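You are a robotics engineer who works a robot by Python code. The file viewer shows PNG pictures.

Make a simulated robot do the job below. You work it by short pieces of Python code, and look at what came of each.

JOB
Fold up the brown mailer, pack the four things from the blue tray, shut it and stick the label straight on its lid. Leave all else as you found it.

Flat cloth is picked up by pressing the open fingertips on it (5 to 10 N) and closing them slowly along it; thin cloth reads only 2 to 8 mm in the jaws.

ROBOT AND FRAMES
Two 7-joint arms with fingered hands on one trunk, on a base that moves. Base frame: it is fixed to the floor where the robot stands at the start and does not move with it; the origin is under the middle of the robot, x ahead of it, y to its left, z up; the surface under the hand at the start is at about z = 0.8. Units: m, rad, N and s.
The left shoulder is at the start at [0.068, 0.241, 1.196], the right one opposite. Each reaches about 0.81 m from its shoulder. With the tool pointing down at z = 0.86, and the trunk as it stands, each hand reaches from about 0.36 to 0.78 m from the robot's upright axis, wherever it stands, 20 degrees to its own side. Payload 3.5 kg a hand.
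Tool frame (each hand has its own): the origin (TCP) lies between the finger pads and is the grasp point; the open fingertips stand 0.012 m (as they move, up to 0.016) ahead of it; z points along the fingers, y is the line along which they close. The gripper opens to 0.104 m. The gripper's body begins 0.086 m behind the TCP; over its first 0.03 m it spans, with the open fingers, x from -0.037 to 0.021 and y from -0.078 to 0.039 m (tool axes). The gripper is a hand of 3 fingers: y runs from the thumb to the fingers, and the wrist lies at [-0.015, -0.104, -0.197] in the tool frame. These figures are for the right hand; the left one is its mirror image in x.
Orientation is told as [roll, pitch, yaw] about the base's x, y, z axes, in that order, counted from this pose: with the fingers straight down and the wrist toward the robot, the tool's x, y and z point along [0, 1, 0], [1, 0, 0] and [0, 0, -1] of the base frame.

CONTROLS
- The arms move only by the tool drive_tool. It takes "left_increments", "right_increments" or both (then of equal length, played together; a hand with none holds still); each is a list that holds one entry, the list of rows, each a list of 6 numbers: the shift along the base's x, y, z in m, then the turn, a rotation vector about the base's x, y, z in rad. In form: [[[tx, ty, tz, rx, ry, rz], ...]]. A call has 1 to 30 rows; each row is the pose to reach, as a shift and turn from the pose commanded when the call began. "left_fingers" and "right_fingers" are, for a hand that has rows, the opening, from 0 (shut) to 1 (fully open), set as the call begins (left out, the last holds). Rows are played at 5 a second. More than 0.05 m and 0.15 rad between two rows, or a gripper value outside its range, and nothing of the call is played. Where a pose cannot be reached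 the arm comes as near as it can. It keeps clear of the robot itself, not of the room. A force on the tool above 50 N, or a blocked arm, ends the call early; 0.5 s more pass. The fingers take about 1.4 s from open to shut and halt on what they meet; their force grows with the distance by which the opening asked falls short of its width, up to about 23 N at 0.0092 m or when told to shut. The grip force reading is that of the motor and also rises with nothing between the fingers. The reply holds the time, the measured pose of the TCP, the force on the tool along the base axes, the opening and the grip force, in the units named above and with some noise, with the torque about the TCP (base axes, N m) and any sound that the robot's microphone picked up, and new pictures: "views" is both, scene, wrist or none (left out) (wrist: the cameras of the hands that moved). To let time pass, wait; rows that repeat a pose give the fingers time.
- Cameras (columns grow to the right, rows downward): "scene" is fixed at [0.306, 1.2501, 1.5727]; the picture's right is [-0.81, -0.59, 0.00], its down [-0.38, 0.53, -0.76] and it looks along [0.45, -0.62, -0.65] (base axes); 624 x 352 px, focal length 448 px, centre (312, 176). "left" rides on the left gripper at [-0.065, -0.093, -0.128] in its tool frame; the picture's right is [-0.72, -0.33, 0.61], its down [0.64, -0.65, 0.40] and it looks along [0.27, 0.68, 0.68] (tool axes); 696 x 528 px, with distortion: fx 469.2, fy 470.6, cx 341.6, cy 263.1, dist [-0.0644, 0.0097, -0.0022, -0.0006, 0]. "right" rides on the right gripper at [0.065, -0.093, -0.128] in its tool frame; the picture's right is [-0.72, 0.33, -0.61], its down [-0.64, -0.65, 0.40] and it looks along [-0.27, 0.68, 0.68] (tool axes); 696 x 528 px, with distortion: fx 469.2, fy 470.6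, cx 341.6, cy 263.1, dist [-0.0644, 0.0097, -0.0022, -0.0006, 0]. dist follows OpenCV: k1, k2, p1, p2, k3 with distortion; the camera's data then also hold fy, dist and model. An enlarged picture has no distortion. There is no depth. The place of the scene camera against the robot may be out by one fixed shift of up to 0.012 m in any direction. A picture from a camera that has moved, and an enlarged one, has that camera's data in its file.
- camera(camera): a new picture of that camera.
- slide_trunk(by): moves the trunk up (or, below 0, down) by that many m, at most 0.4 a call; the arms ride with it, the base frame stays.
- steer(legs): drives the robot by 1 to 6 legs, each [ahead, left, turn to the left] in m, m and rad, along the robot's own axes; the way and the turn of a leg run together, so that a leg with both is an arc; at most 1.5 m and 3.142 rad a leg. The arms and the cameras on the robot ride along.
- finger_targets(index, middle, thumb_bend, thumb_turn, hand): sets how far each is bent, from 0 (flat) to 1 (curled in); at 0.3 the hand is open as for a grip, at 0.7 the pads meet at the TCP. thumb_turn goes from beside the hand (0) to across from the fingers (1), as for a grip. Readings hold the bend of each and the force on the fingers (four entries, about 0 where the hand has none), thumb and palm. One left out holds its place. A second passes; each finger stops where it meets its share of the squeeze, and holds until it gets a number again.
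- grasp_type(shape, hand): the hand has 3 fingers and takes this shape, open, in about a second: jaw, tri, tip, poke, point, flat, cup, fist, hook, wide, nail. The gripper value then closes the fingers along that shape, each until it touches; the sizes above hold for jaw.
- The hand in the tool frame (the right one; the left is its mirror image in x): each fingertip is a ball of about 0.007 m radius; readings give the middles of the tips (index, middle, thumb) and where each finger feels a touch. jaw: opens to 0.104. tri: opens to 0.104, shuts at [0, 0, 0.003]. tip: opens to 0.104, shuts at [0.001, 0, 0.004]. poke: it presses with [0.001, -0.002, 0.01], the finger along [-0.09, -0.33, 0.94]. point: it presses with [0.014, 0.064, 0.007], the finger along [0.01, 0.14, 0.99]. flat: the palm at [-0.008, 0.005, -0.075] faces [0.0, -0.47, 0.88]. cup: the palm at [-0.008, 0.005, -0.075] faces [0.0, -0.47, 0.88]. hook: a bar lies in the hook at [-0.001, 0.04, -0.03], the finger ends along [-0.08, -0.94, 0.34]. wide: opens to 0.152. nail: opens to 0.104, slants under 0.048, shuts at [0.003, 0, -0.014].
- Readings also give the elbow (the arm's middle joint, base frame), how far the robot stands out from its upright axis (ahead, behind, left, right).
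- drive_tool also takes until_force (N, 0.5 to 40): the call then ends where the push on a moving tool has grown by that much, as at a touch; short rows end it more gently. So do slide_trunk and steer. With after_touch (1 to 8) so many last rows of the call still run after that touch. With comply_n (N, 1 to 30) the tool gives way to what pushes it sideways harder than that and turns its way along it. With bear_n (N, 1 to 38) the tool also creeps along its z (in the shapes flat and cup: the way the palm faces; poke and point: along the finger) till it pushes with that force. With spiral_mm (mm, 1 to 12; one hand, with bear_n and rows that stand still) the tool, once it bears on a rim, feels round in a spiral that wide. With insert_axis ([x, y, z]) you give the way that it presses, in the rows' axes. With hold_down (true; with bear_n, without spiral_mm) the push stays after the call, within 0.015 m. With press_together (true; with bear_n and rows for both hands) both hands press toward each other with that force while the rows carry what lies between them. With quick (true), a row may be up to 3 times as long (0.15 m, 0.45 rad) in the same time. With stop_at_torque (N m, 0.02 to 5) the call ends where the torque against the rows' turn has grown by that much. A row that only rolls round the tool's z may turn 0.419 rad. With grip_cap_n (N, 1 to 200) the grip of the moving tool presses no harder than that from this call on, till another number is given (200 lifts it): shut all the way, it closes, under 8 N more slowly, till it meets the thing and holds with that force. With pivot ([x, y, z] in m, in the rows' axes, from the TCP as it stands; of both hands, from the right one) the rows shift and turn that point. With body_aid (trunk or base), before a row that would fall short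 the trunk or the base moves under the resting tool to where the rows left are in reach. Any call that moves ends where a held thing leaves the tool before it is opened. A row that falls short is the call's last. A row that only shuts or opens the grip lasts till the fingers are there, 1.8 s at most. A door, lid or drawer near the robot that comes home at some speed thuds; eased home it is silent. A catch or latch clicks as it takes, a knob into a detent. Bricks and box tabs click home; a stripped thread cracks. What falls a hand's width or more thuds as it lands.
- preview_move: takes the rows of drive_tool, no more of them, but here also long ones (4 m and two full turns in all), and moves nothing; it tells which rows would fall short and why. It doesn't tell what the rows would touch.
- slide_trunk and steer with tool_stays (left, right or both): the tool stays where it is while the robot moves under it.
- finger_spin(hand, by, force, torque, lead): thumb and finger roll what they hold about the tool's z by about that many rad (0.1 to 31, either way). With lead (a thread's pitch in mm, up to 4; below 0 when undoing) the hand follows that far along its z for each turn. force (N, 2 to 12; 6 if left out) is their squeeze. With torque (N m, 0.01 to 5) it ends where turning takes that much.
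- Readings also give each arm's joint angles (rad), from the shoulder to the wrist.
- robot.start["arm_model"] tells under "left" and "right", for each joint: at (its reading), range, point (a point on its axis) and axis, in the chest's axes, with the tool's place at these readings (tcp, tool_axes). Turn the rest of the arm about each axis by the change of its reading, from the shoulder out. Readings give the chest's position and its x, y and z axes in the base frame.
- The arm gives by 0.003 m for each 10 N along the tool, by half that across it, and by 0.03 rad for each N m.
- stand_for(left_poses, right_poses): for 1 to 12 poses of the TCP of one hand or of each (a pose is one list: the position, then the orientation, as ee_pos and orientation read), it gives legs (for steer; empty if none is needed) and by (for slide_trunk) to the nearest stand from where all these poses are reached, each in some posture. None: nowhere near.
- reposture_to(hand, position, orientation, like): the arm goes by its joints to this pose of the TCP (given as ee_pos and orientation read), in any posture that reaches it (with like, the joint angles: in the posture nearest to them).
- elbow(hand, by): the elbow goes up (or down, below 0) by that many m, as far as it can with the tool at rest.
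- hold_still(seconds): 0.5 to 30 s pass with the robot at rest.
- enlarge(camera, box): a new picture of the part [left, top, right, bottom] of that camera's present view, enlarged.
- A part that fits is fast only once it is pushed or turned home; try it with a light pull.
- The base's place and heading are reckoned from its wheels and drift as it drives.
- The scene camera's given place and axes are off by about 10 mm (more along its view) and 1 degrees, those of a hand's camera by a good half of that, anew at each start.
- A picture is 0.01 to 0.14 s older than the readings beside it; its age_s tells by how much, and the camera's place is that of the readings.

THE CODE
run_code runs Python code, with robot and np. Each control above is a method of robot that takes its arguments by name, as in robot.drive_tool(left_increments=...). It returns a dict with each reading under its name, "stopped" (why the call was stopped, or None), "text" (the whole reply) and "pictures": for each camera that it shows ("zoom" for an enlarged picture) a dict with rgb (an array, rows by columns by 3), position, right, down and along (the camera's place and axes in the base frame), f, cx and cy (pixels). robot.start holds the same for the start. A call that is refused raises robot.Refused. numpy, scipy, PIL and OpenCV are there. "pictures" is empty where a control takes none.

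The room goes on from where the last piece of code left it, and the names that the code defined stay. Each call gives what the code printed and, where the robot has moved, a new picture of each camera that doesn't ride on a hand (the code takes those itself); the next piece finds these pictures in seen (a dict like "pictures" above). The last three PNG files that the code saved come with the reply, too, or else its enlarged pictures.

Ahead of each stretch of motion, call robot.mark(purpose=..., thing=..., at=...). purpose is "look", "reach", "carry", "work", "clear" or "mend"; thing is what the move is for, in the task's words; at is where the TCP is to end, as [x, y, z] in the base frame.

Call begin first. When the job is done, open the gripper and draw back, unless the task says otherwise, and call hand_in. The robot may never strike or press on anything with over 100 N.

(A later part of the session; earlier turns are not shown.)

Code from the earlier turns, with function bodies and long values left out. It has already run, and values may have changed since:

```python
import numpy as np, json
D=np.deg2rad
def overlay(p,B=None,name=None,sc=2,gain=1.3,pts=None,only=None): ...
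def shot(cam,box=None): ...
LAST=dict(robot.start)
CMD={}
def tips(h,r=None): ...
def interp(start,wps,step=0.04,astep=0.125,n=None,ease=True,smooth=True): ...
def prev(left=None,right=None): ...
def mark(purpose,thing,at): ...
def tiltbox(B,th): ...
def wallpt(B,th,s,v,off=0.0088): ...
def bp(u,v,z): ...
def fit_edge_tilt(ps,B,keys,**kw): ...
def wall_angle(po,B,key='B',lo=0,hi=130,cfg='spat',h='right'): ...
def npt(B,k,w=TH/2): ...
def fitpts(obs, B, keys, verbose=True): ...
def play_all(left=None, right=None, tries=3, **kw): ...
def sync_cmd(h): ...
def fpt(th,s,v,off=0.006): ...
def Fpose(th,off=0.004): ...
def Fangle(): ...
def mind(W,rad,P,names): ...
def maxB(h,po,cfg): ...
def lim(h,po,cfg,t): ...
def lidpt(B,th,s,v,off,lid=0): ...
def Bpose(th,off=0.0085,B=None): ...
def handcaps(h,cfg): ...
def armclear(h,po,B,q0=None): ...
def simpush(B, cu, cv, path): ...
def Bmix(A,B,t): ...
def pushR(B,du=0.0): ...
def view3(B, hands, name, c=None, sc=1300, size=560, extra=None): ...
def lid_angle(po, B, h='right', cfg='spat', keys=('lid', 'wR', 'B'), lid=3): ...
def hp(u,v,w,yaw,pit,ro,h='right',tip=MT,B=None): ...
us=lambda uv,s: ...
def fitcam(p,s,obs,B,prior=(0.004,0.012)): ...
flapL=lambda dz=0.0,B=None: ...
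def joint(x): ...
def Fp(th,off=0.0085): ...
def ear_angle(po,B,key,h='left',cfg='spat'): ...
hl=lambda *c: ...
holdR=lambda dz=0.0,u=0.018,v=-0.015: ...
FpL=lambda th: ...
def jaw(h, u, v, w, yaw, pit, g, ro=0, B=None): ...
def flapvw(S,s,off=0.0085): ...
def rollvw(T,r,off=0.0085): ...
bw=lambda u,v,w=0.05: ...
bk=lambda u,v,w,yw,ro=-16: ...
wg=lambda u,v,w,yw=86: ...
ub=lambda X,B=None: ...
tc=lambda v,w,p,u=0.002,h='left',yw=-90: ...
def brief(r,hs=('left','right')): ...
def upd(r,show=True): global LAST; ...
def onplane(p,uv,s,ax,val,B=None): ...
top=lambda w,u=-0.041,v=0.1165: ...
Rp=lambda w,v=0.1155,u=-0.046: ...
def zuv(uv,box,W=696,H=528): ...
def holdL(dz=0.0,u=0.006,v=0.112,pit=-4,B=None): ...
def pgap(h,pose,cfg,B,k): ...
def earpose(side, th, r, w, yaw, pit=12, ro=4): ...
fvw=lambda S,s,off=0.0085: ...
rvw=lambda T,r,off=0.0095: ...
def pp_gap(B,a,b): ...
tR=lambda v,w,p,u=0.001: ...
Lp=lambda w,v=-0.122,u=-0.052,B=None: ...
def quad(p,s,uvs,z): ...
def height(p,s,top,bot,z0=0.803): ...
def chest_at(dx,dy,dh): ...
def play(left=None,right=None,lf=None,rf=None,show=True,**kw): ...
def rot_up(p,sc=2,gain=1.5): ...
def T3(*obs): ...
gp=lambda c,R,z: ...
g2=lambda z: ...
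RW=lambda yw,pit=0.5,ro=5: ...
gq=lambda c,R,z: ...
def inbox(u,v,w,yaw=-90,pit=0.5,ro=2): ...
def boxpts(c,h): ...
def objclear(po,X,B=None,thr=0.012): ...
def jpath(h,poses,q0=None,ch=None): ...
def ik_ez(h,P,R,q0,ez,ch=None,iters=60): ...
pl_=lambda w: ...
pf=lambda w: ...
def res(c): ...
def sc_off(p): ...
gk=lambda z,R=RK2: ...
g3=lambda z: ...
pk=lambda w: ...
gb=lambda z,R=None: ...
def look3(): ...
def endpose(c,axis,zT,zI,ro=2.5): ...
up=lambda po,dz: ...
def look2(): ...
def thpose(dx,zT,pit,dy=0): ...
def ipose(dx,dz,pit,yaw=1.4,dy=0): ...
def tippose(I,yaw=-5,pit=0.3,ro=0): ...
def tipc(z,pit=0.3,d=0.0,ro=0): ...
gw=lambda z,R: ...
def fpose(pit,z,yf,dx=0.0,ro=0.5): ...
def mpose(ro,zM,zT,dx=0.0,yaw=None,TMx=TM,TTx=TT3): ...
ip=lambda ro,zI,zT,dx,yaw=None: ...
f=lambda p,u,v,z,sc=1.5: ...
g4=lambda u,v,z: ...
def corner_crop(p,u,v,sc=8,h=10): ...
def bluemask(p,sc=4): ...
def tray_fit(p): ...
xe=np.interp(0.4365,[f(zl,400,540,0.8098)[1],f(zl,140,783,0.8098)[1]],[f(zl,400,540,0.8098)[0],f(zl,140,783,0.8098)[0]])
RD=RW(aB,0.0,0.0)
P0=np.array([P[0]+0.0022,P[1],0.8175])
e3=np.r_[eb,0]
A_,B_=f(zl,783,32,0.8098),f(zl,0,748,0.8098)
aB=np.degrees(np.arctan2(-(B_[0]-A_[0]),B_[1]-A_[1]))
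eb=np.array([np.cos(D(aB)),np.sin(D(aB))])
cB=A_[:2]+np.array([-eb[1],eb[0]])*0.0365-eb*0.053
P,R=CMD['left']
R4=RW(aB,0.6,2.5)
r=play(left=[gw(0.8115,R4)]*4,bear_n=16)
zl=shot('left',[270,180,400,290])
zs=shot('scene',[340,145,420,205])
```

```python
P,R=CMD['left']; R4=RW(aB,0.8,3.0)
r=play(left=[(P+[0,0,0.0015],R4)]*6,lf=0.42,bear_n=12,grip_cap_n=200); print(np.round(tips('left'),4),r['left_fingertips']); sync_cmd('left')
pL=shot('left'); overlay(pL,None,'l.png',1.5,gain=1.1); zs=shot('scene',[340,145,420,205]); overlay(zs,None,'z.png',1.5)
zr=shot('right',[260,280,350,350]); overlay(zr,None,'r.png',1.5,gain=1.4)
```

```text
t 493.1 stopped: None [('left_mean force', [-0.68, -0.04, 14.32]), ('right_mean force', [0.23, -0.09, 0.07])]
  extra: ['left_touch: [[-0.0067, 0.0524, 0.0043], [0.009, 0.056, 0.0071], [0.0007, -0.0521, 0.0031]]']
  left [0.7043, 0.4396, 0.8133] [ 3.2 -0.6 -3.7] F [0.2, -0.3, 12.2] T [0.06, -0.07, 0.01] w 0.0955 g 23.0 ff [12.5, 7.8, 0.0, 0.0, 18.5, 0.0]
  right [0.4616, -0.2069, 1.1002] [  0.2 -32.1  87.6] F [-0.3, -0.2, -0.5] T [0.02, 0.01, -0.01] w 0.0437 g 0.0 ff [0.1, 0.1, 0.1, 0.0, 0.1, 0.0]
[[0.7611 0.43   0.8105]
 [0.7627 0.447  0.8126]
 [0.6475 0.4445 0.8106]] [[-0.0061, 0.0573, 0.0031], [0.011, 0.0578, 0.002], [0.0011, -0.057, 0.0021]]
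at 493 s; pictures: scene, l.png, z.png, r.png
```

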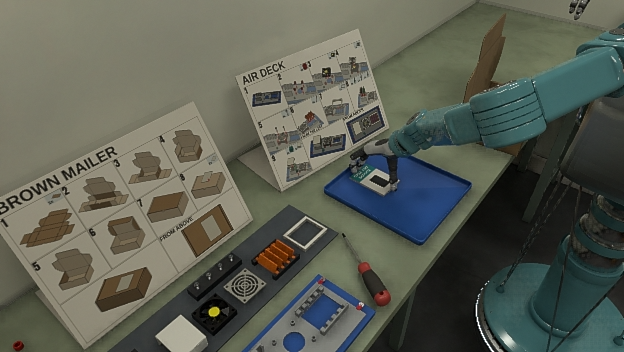

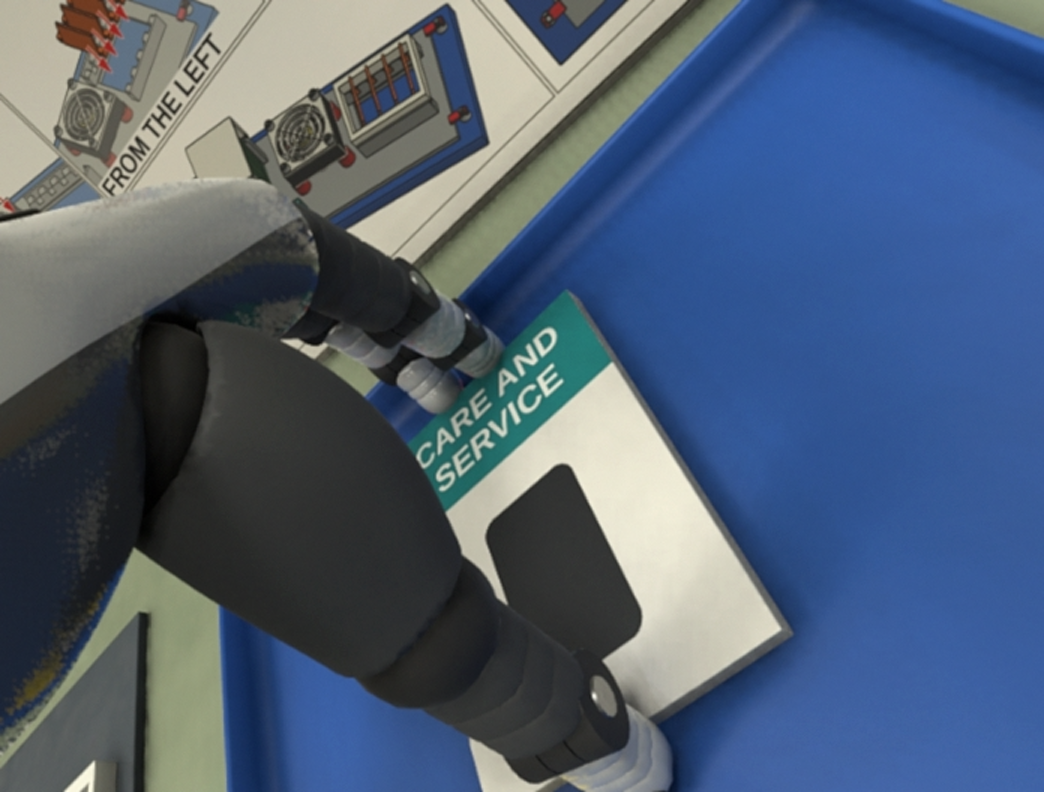

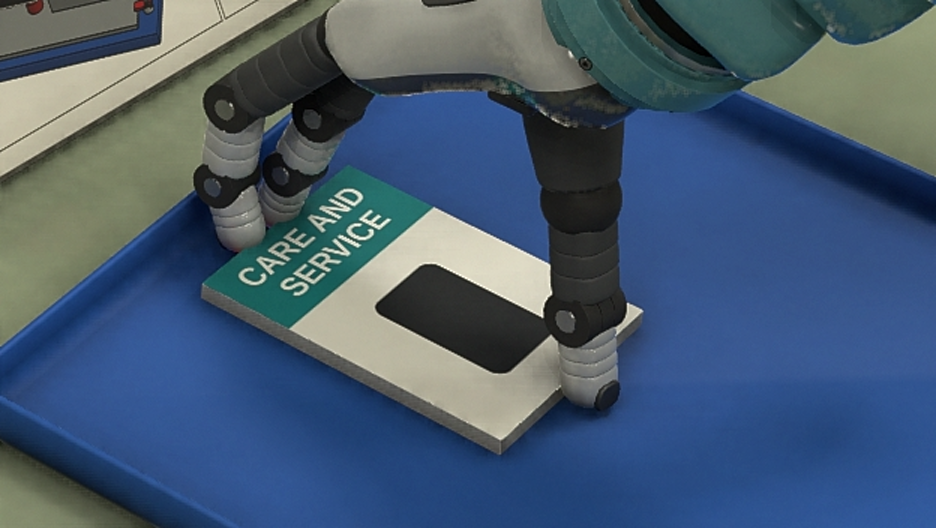

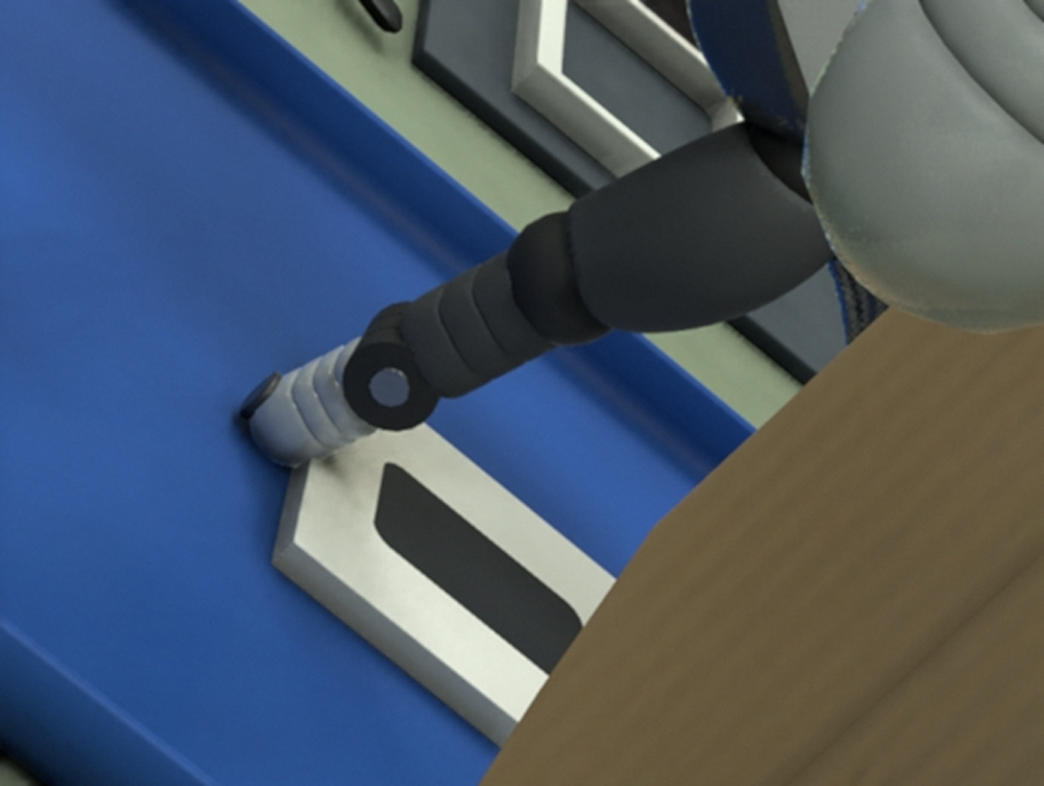

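```python
P,R=CMD['left']; R5=RW(aB,0.8,1.5)
mark('work','booklet',[P[0],P[1],0.836])
rows=[(np.array([P[0],P[1],z]),R5) for z in (0.8130,0.8165,0.8205,0.8250,0.8295,0.8335,0.8360,0.8360)]
r=play(left=rows,lf=0.47,grip_cap_n=9); print(np.round(tips('left'),4),r['left_fingertips'])
pL=shot('left'); overlay(pL,None,'l.png',1.5,gain=1.1); zs=shot('scene',[340,140,420,200]); overlay(zs,None,'z.png',1.5)
zr=shot('right',[260,280,350,350]); overlay(zr,None,'r.png',1.5,gain=1.4)
```

```text
t 494.7 stopped: stopped in row 6 (left hand): the held thing left the tool; the commanded pose is now the measured one []
  extra: ['stopped in row 6 (left hand): the held thing left the tool; the commanded pose is now the measured one']
  left [0.7021, 0.4407, 0.8281] [ 1.7 -0.2 -3.2] F [-0.5, -0.5, -0.9] T [-0.02, 0.01, 0.01] w 0.0776 g 2.7 ff [0.0, 0.0, 0.0, 0.0, 0.0, 0.0]
  right [0.4627, -0.2071, 1.0994] [  0.3 -32.1  87.6] F [-0.1, 0.0, -0.1] T [0.04, 0.0, -0.03] w 0.0437 g 0.0 ff [0.0, 0.1, 0.0, 0.0, 0.1, 0.0]
[[0.7467 0.4313 0.8246]
 [0.7469 0.4496 0.8257]
 [0.6567 0.4431 0.8253]] [[-0.007, 0.045, 0.0035], [0.0113, 0.0442, 0.0029], [-0.0002, -0.0455, 0.0026]]
at 495 s; pictures: scene, l.png, z.png, r.png
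```

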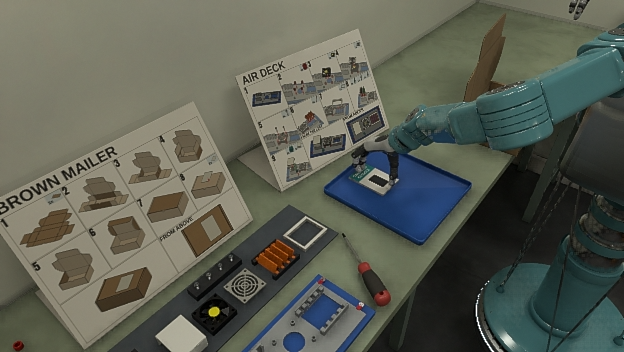

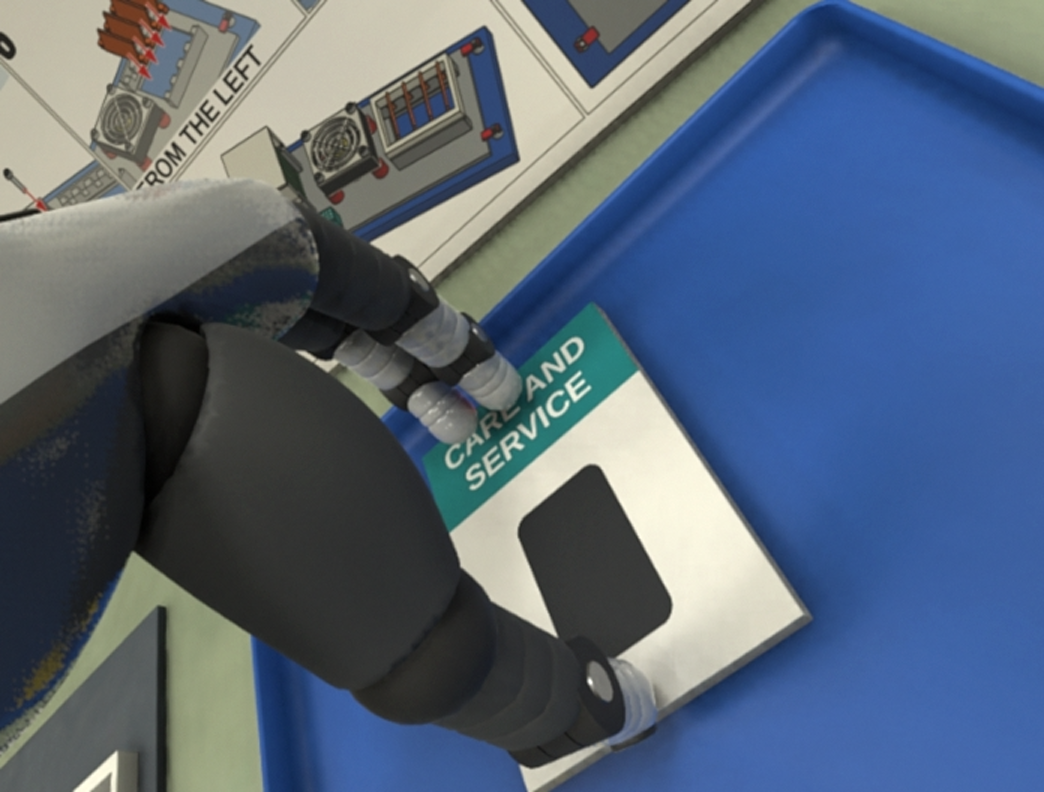

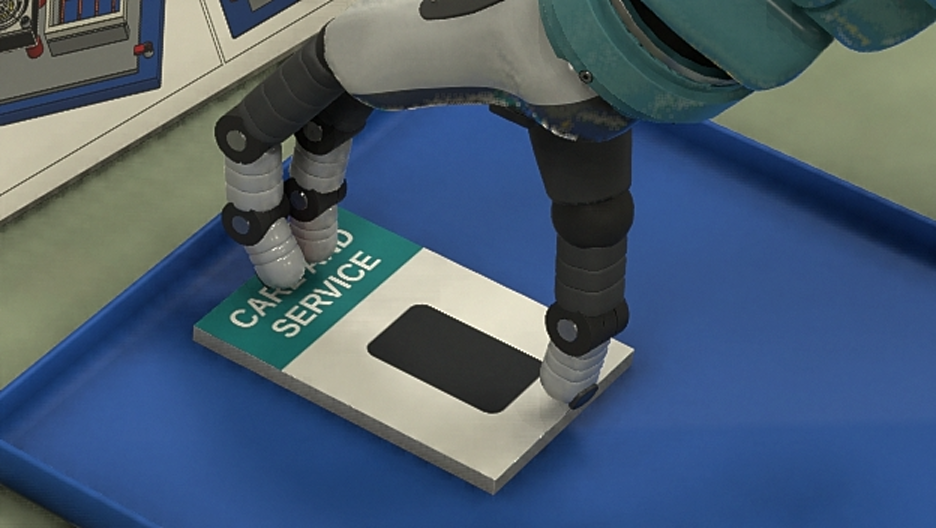

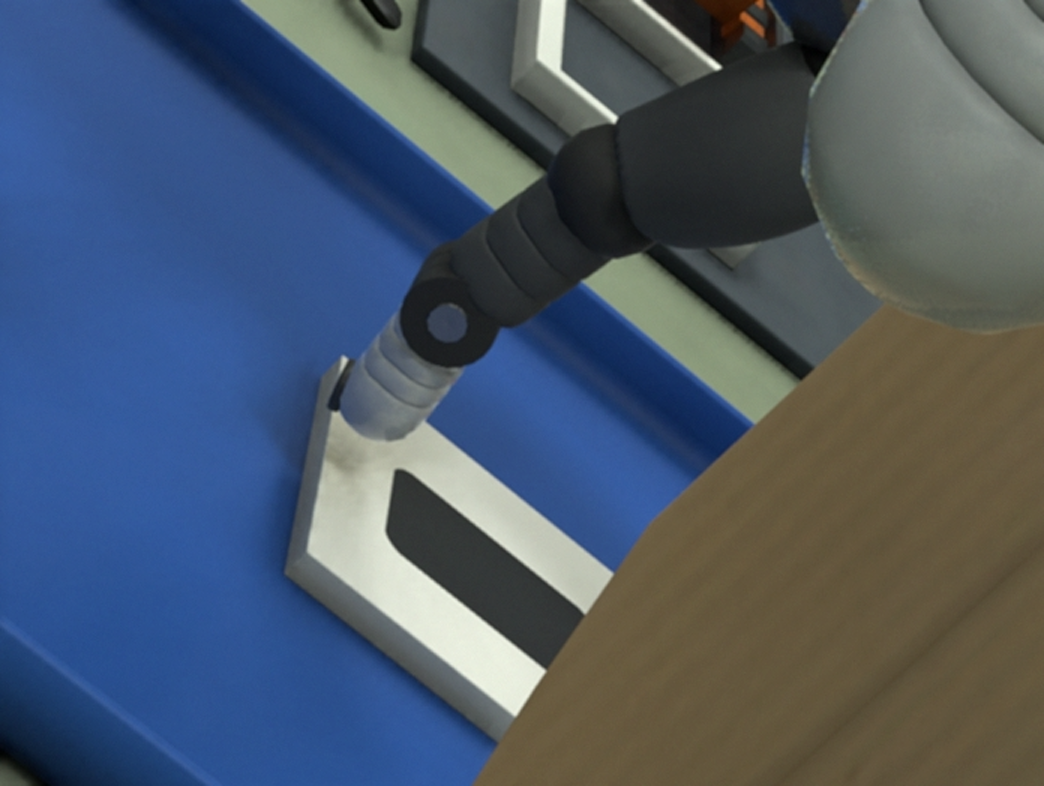

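```python
FR,NR=f(pL,596,303,0.8098),f(pL,805,612,0.8098); NE=f(pL,540,783,0.8098); FL=f(pL,425,462,0.8098); print(FR,NR,NE,FL)
zo=sc_off(zs); print('scene NL',f(zo,493,480,0.8098),'NR',f(zo,634,351,0.8098),'FL',f(zo,193,328,0.8098))
mark('reach','booklet',[0.705,0.44,0.814])
r=upd(robot.grasp_type(shape='nail',hand='left'),False); print(r['left_fingertips'],r['left_bend']); print(np.round(tips('left'),4)); sync_cmd('left')
pL=shot('left'); overlay(pL,None,'l.png',1.5,gain=1.1)
zr=shot('right',[260,280,350,350]); overlay(zr,None,'r.png',1.5,gain=1.4)
```

```text
[0.7566 0.4009 0.8098] [0.6549 0.4078 0.8098] [0.6599 0.4774 0.8098] [0.7606 0.4738 0.8098]
scene NL [0.6588 0.4791 0.8098] NR [0.6536 0.4055 0.8098] FL [0.7636 0.4741 0.8098]
[[0.0005, 0.0576, 0.0032], [0.0089, -0.004, -0.0454], [-0.0001, -0.0592, 0.0021]] [0.32, 0.92, 0.35, 0.98]
[[0.7597 0.4381 0.8254]
 [0.6982 0.4485 0.8738]
 [0.643  0.4439 0.8257]]
at 497 s; pictures: scene, l.png, r.png
```

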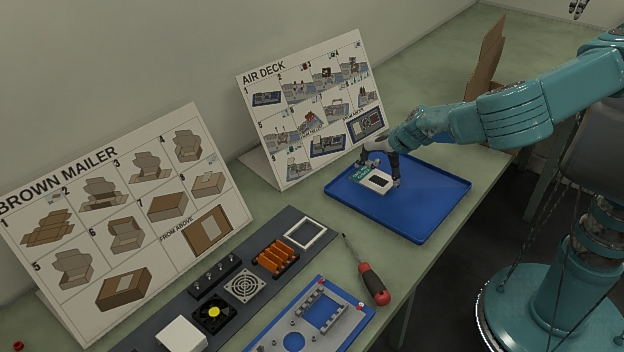

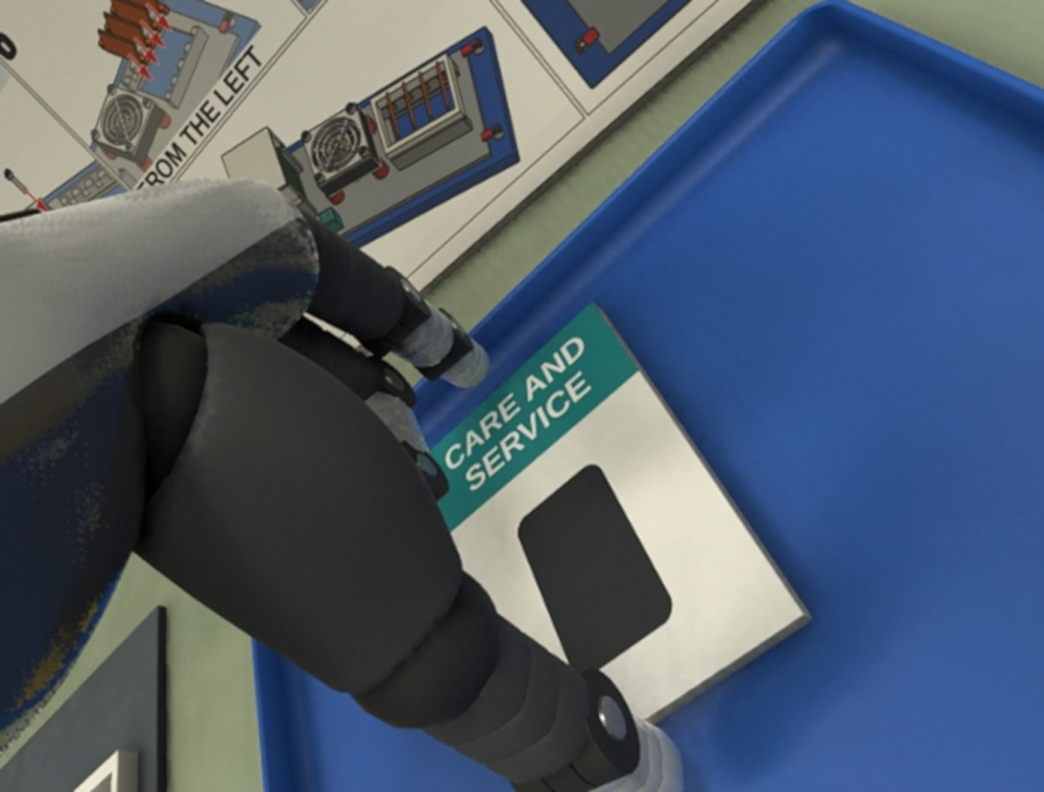

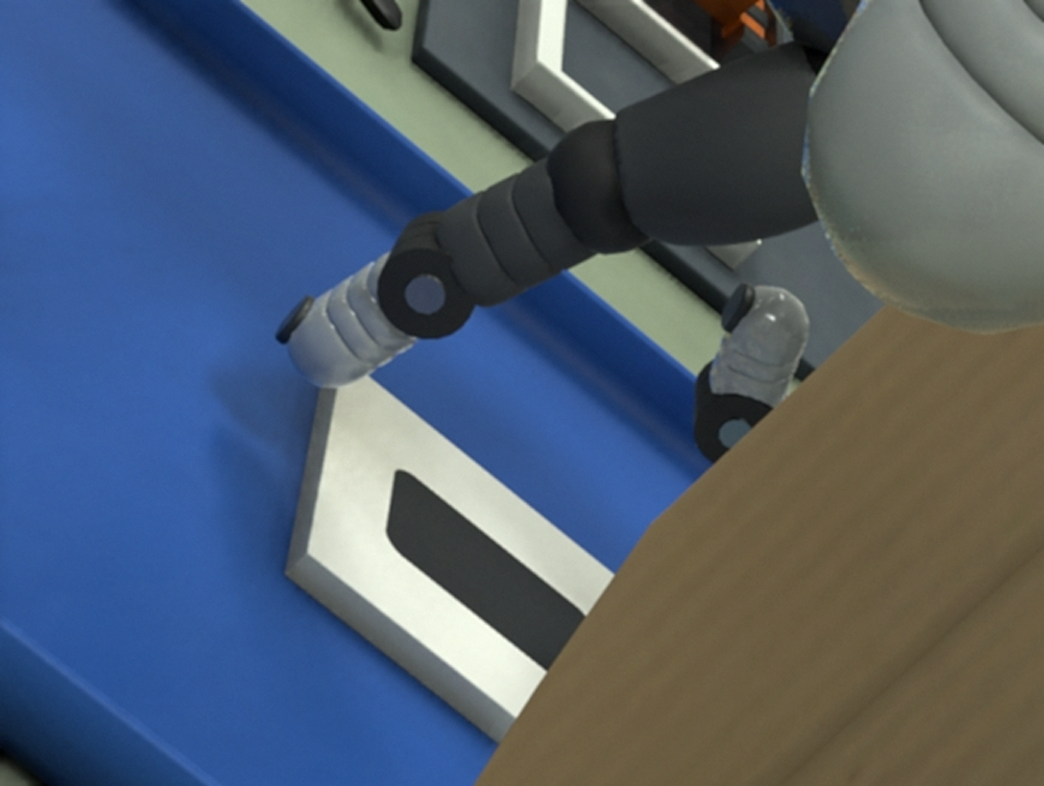

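```python
aB=-3.3; eb=np.array([np.cos(D(aB)),np.sin(D(aB)),0]); nearE=np.array([0.6565,0.4425,0])
def thp(dx,z,pit,yt=-0.0572,zt=0.002):
    R=RW(aB,pit,0); return (nearE+eb*dx+[0,0,z]-R@[0,yt,zt],R)
rows=[thp(-0.0115,0.821,2.5),thp(-0.0105,0.8155,4.5),thp(-0.0095,0.8128,4.8),thp(-0.0066,0.8123,4.8)]
r=play(left=rows,lf=0.95,grip_cap_n=200); print(np.round(tips('left'),4),r['left_fingertips'])
r=play(left=[thp(-0.0066,0.8112,3.4)]*4,bear_n=14); print(np.round(tips('left'),4),r['left_fingertips']); sync_cmd('left')
def look4():
    pL=shot('left'); overlay(pL,None,'l.png',1.5,gain=1.1); zs=shot('scene',[345,145,410,200]); overlay(zs,None,'z.png',1.5)
    zr=shot('right',[265,285,335,345]); overlay(zr,None,'r.png',1.5,gain=1.4); return pL,zs,zr
pL,zs,zr=look4()
```

```text
t 499.8 stopped: None []
  extra: ['left_touch: [-, -, [-0.0002, -0.056, 0.008]]']
  left [0.7067, 0.4391, 0.8175] [-0.1 -4.6 -3.1] F [-0.3, 0.2, -0.2] T [-0.03, 0.04, 0.01] w 0.0945 g 0.0 ff [0.0, 0.0, 0.1, 0.1, 0.5, 0.0]
  right [0.4625, -0.2072, 1.0992] [  0.3 -32.1  87.6] F [0.1, 0.3, -0.1] T [0.0, -0.02, 0.0] w 0.0437 g 0.0 ff [0.1, 0.1, 0.0, 0.0, 0.1, 0.0]
[[0.7623 0.4361 0.8191]
 [0.6995 0.4485 0.8636]
 [0.6491 0.4419 0.8116]] [[0.0, 0.0556, 0.0029], [0.009, -0.004, -0.0466], [-0.0003, -0.058, 0.0013]]
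t 501.1 stopped: None [('left_mean force', [2.33, 0.16, 14.09]), ('right_mean force', [0.1, -0.14, 0.06])]
  extra: ['left_touch: [[-0.0004, 0.0532, 0.0061], -, [-0.0004, -0.0599, 0.006]]']
  left [0.7068, 0.4383, 0.8135] [-0.2 -2.7 -3.3] F [2.4, 0.7, 13.3] T [0.06, 0.47, -0.03] w 0.0955 g 4.6 ff [3.8, 0.1, 0.0, 0.0, 11.9, 0.0]
  right [0.4623, -0.2066, 1.1007] [  0.2 -32.1  87.6] F [-0.6, -0.1, -0.7] T [-0.02, 0.01, 0.02] w 0.0437 g 0.0 ff [0.0, 0.0, 0.0, 0.1, 0.0, 0.0]
[[0.7624 0.4351 0.8132]
 [0.7012 0.4478 0.8598]
 [0.6479 0.4423 0.8084]] [[0.0, 0.0556, 0.0029], [0.009, -0.004, -0.0466], [0.0006, -0.0592, 0.0023]]
at 501 s; pictures: scene, l.png, z.png, r.png
```

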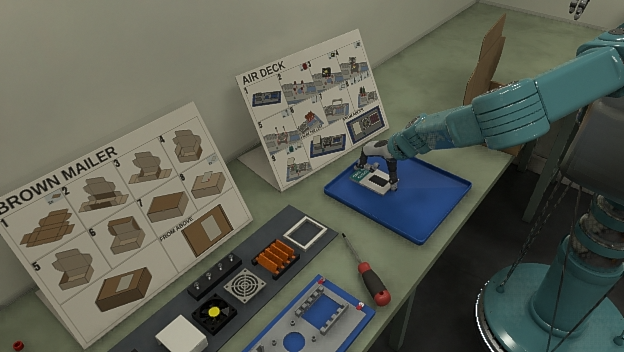

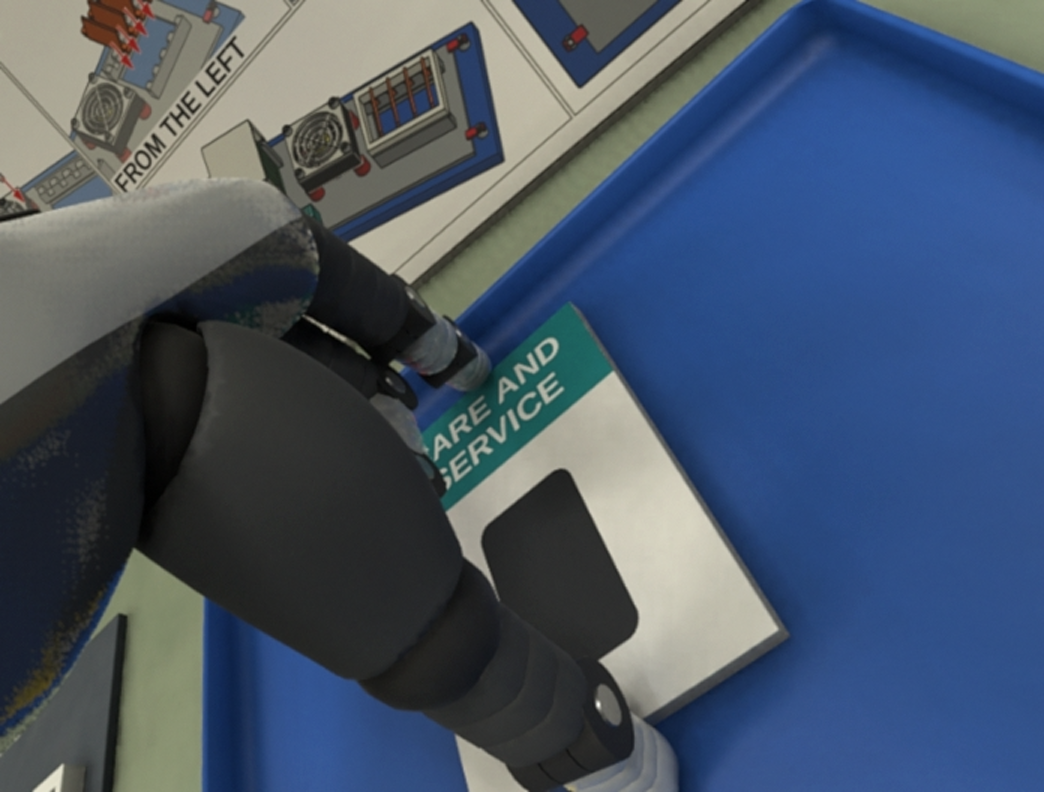

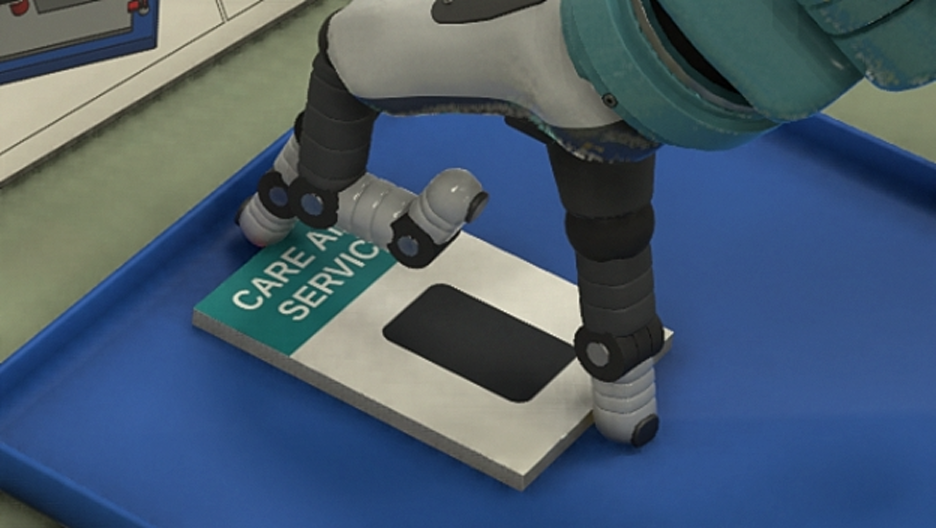

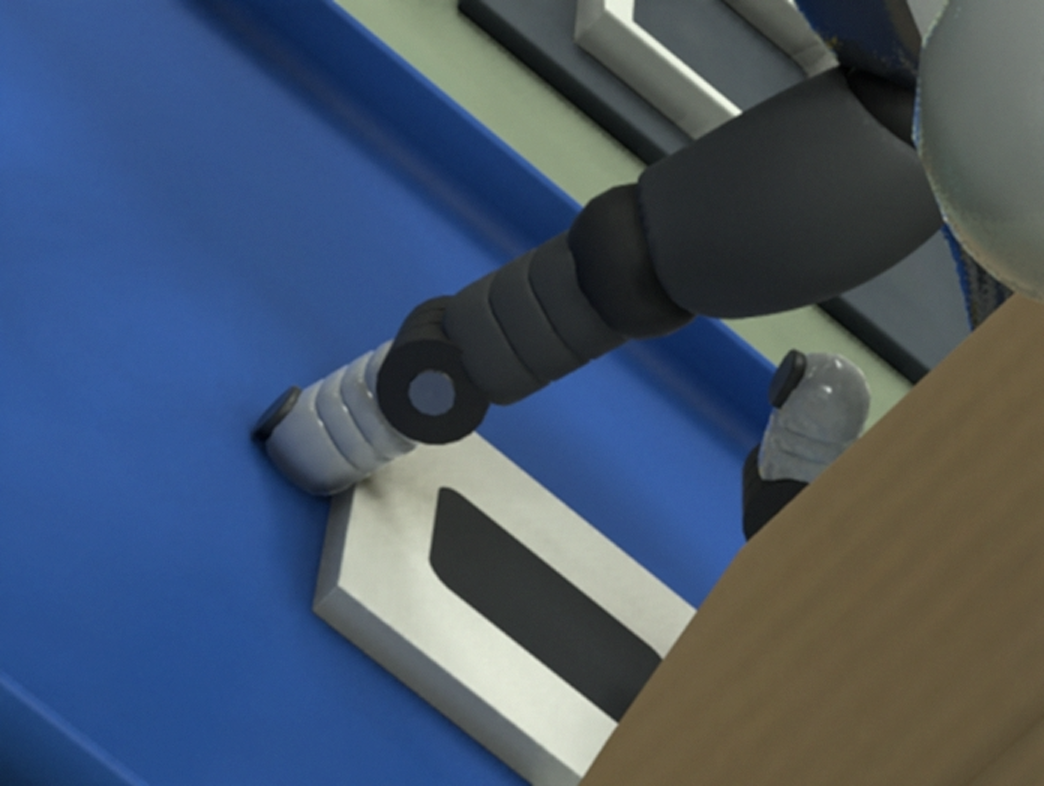

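```python
mark('work','booklet',[0.705,0.44,0.802])
def nstep(g,pit,dz,dx=0.0,bear=14,n=4):
    P,R=CMD['left']; Rn=RW(aB,pit,0)
    r=play(left=[(P+eb*dx*k+[0,0,dz*k],Rn) for k in ([0.6]+[1]*(n-1))],lf=g,bear_n=bear); print(np.round(tips('left'),4),r['left_fingertips'],r['left_bend']); sync_cmd('left'); return r
r=nstep(0.83,3.0,-0.001)
pL,zs,zr=look4()
```

```text
t 502.1 stopped: None [('left_mean force', [0.63, -0.14, 13.3]), ('right_mean force', [-0.11, -0.09, -0.19])]
  extra: ['left_touch: [[-0.0006, 0.0525, 0.0066], -, [-0.0007, -0.0592, 0.0061]]']
  left [0.7072, 0.4384, 0.8131] [ 0.3 -2.3 -3.4] F [0.7, 0.7, 14.3] T [0.03, 0.45, 0.05] w 0.1003 g 4.9 ff [4.8, 0.0, 0.1, 0.0, 13.2, 0.0]
  right [0.4623, -0.2066, 1.1008] [  0.2 -32.1  87.6] F [0.3, 1.1, 1.0] T [0.0, -0.02, -0.03] w 0.0437 g 0.0 ff [0.0, 0.1, 0.0, 0.0, 0.0, 0.0]
[[0.7628 0.4351 0.8125]
 [0.7027 0.4478 0.8649]
 [0.6483 0.4426 0.8084]] [[0.0, 0.0556, 0.0029], [0.0094, -0.0029, -0.0519], [0.0006, -0.0592, 0.0023]] [0.32, 0.96, 0.33, 0.98]
at 502 s; pictures: scene, l.png, z.png, r.png
```

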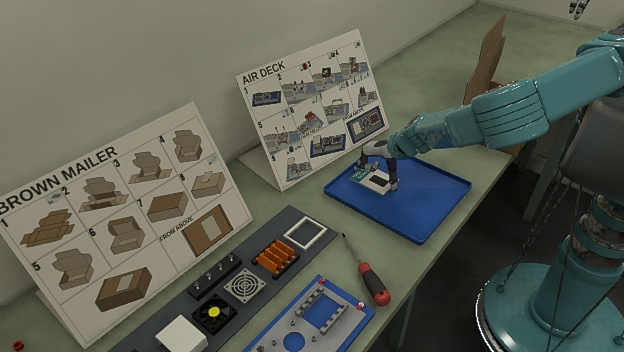

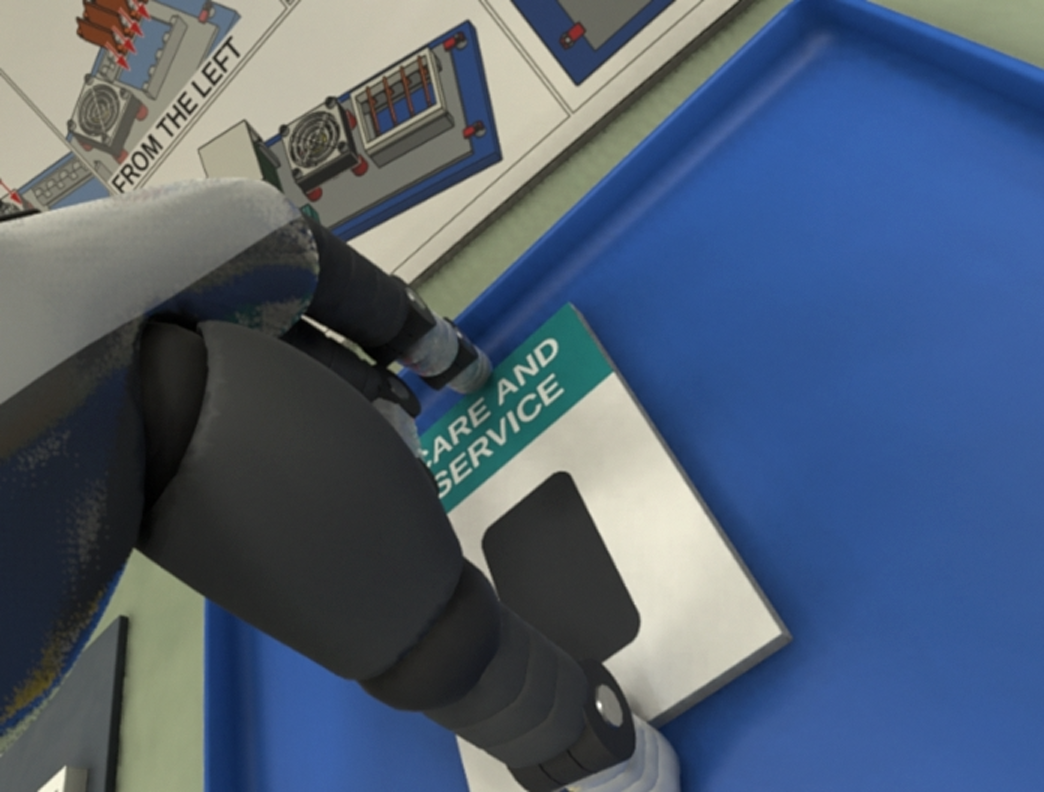

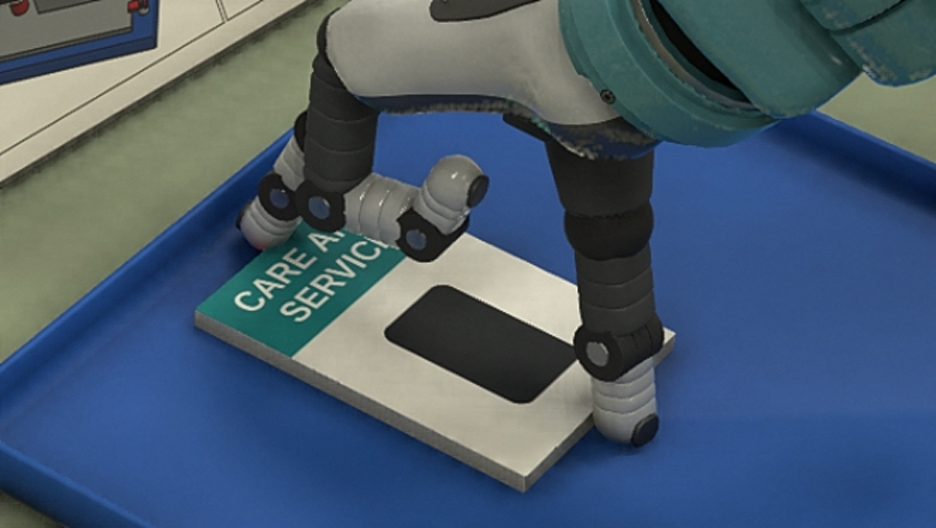

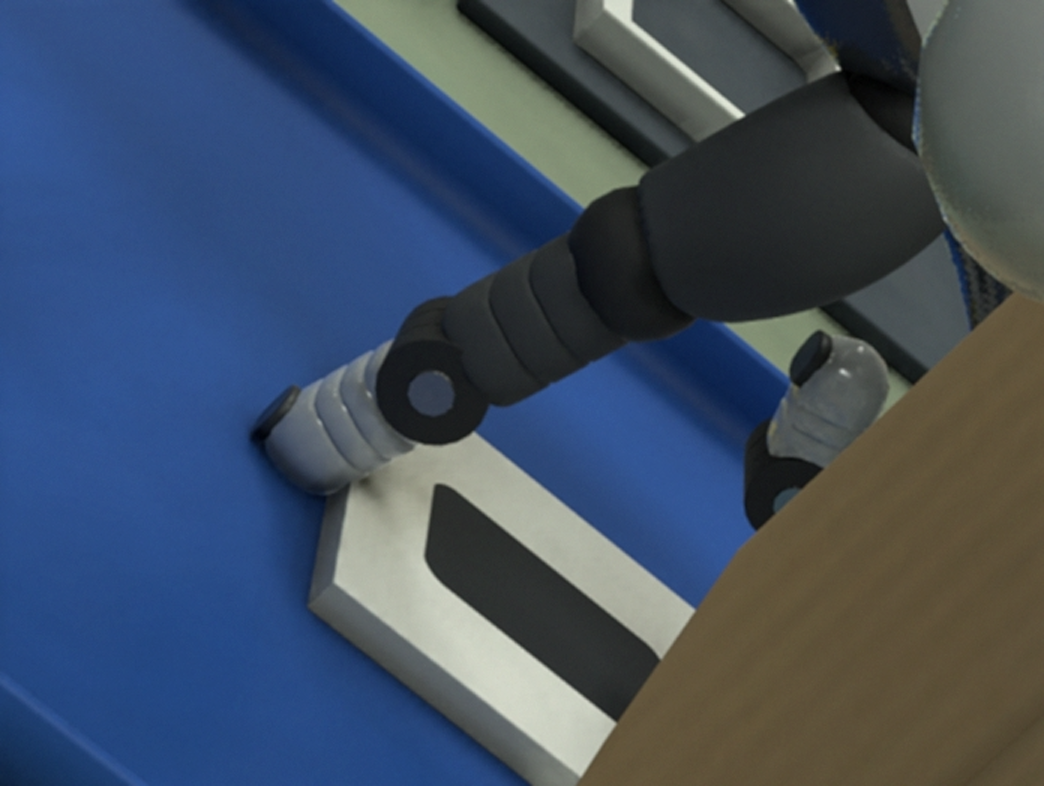

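```python
P,R=CMD['left']
def about_thumb(P,R,pit,dz=0,dx=0,t=np.array([0,-0.0592,0.0023])):
    Rn=RW(aB,pit,0); return (P+R@t-Rn@t+[0,0,dz]+eb*dx,Rn)
rows=[about_thumb(P,R,4.5),about_thumb(P,R,6.2),about_thumb(P,R,6.2),about_thumb(P,R,6.2)]
r=play(left=rows,bear_n=13); print(np.round(tips('left'),4),r['left_fingertips'],r['left_bend']); sync_cmd('left')
pL,zs,zr=look4()
```

```text
t 503.5 stopped: None [('left_mean force', [-1.06, -0.3, 16.73]), ('right_mean force', [-0.03, 0.23, 0.01])]
  extra: ['left_touch: [[0.0005, 0.043, 0.0113], -, [-0.0008, -0.0624, 0.0066]]']
  left [0.7067, 0.438, 0.8168] [-0.1 -5.  -3.2] F [-2.4, 0.2, 20.3] T [0.0, 0.66, 0.03] w 0.0951 g 10.0 ff [5.2, 0.1, 0.0, 0.0, 15.4, 0.1]
  right [0.4618, -0.2078, 1.1001] [  0.2 -32.1  87.6] F [-0.3, -0.1, 0.6] T [0.03, 0.01, 0.02] w 0.0437 g 0.2 ff [0.0, 0.1, 0.1, 0.0, 0.0, 0.1]
[[0.7504 0.4356 0.8142]
 [0.6986 0.4475 0.8683]
 [0.6492 0.4419 0.8103]] [[0.0001, 0.0434, 0.0064], [0.009, -0.0041, -0.0521], [0.0007, -0.058, 0.0015]] [0.38, 0.96, 0.33, 0.98]
at 504 s; pictures: scene, l.png, z.png, r.png
```

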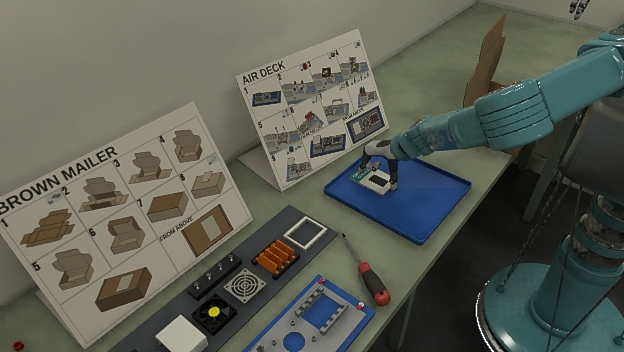

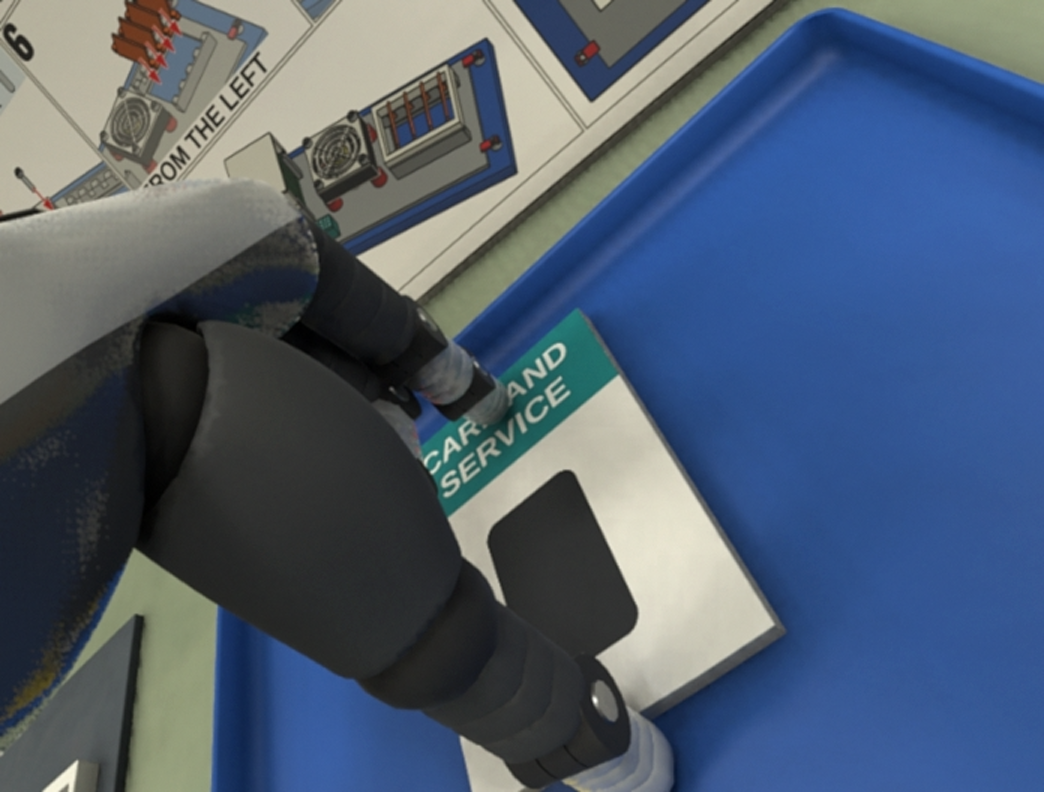

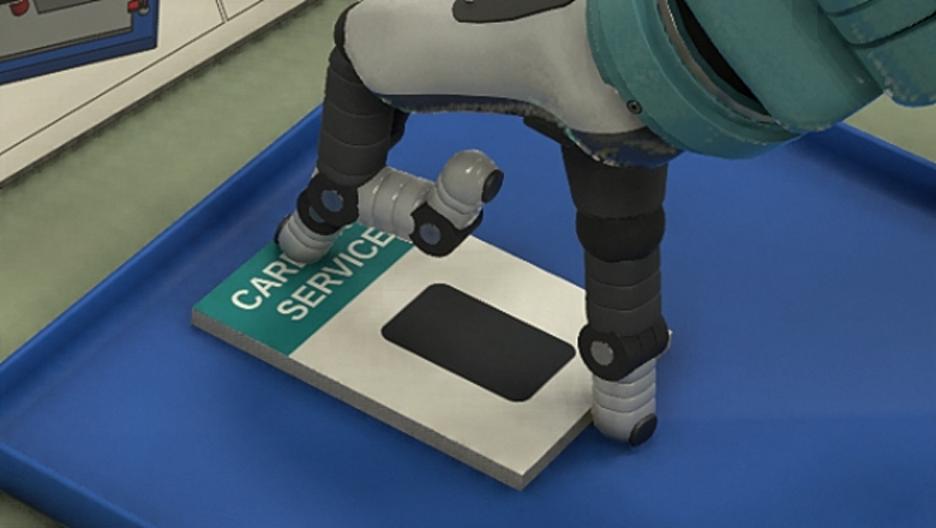

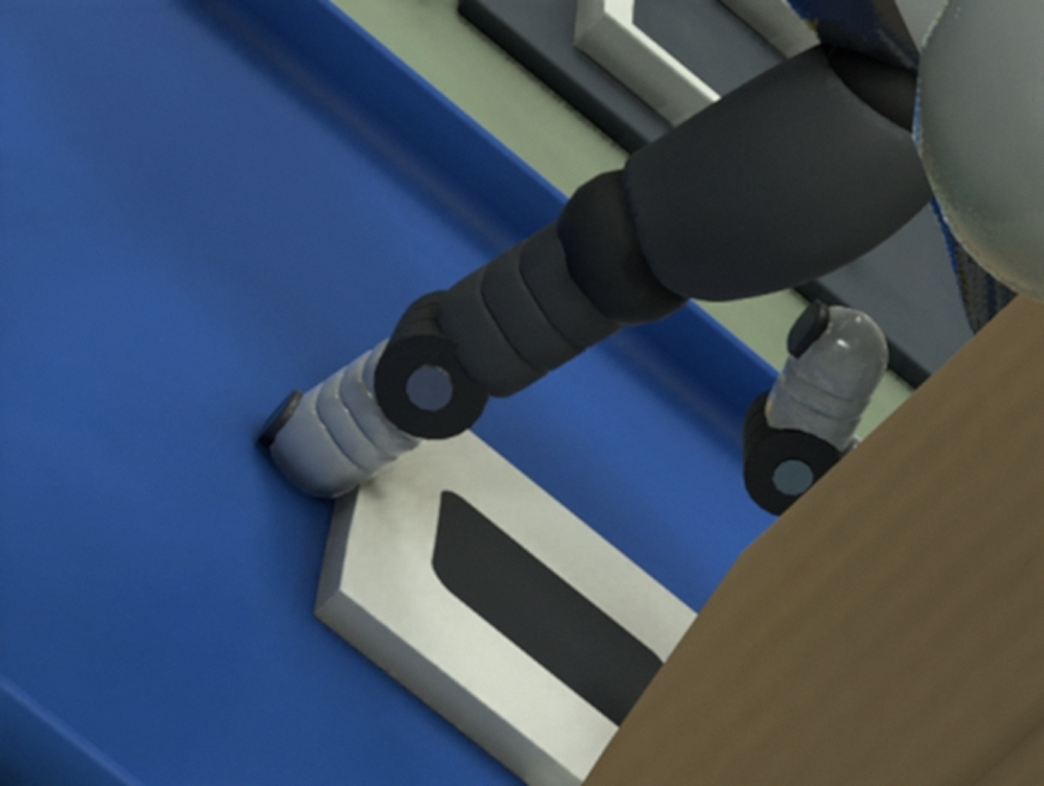

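```python
zo=sc_off(zs); print('scene NL',f(zo,523,475,0.8098),'FL',f(zo,193,305,0.8098),'NR',f(zo,672,333,0.8098))
print('left FR',f(pL,578,309,0.8098),'NR',f(pL,780,627,0.8098),'FL',f(pL,425,447,0.8098))
cB=np.array([0.7075,0.4395]); aS=-93.3
P,R=CMD['left']
wps=[(P+[0,0,0.014],RW(-5,2,0)),(np.array([0.700,0.44,0.842]),RW(-22,-7,0)),(np.array([0.698,0.44,0.846]),RW(-50,-8,0)),(np.array([0.702,0.44,0.842]),RW(-78,-5,0)),(np.array([cB[0],cB[1],0.830]),RW(aS,1.5,0))]
rows=interp(CMD['left'],wps,step=0.03,astep=0.125); print(len(rows))
prev(left=rows+[(np.array([cB[0],cB[1],0.812]),RW(aS,1.5,0)),(np.array([cB[0]+0.06,cB[1],0.83]),RW(aS,1.5,0))])
print(LAST['left_joint angles'])
```

```text
scene NL [0.6582 0.4784 0.8098] FL [0.7645 0.4722 0.8098] NR [0.6542 0.405  0.8098]
left FR [0.7575 0.4024 0.8098] NR [0.6544 0.4079 0.8098] FL [0.7607 0.4641 0.8098]
16
every row is in reach
left fingertips at the last pose, as now bent (base frame): [[0.765, 0.396, 0.825], [0.776, 0.444, 0.882], [0.771, 0.496, 0.828]]
[1.431, 1.651, -2.03, 1.963, 0.241, -0.538, 1.527]
at 504 s; pictures: scene
```

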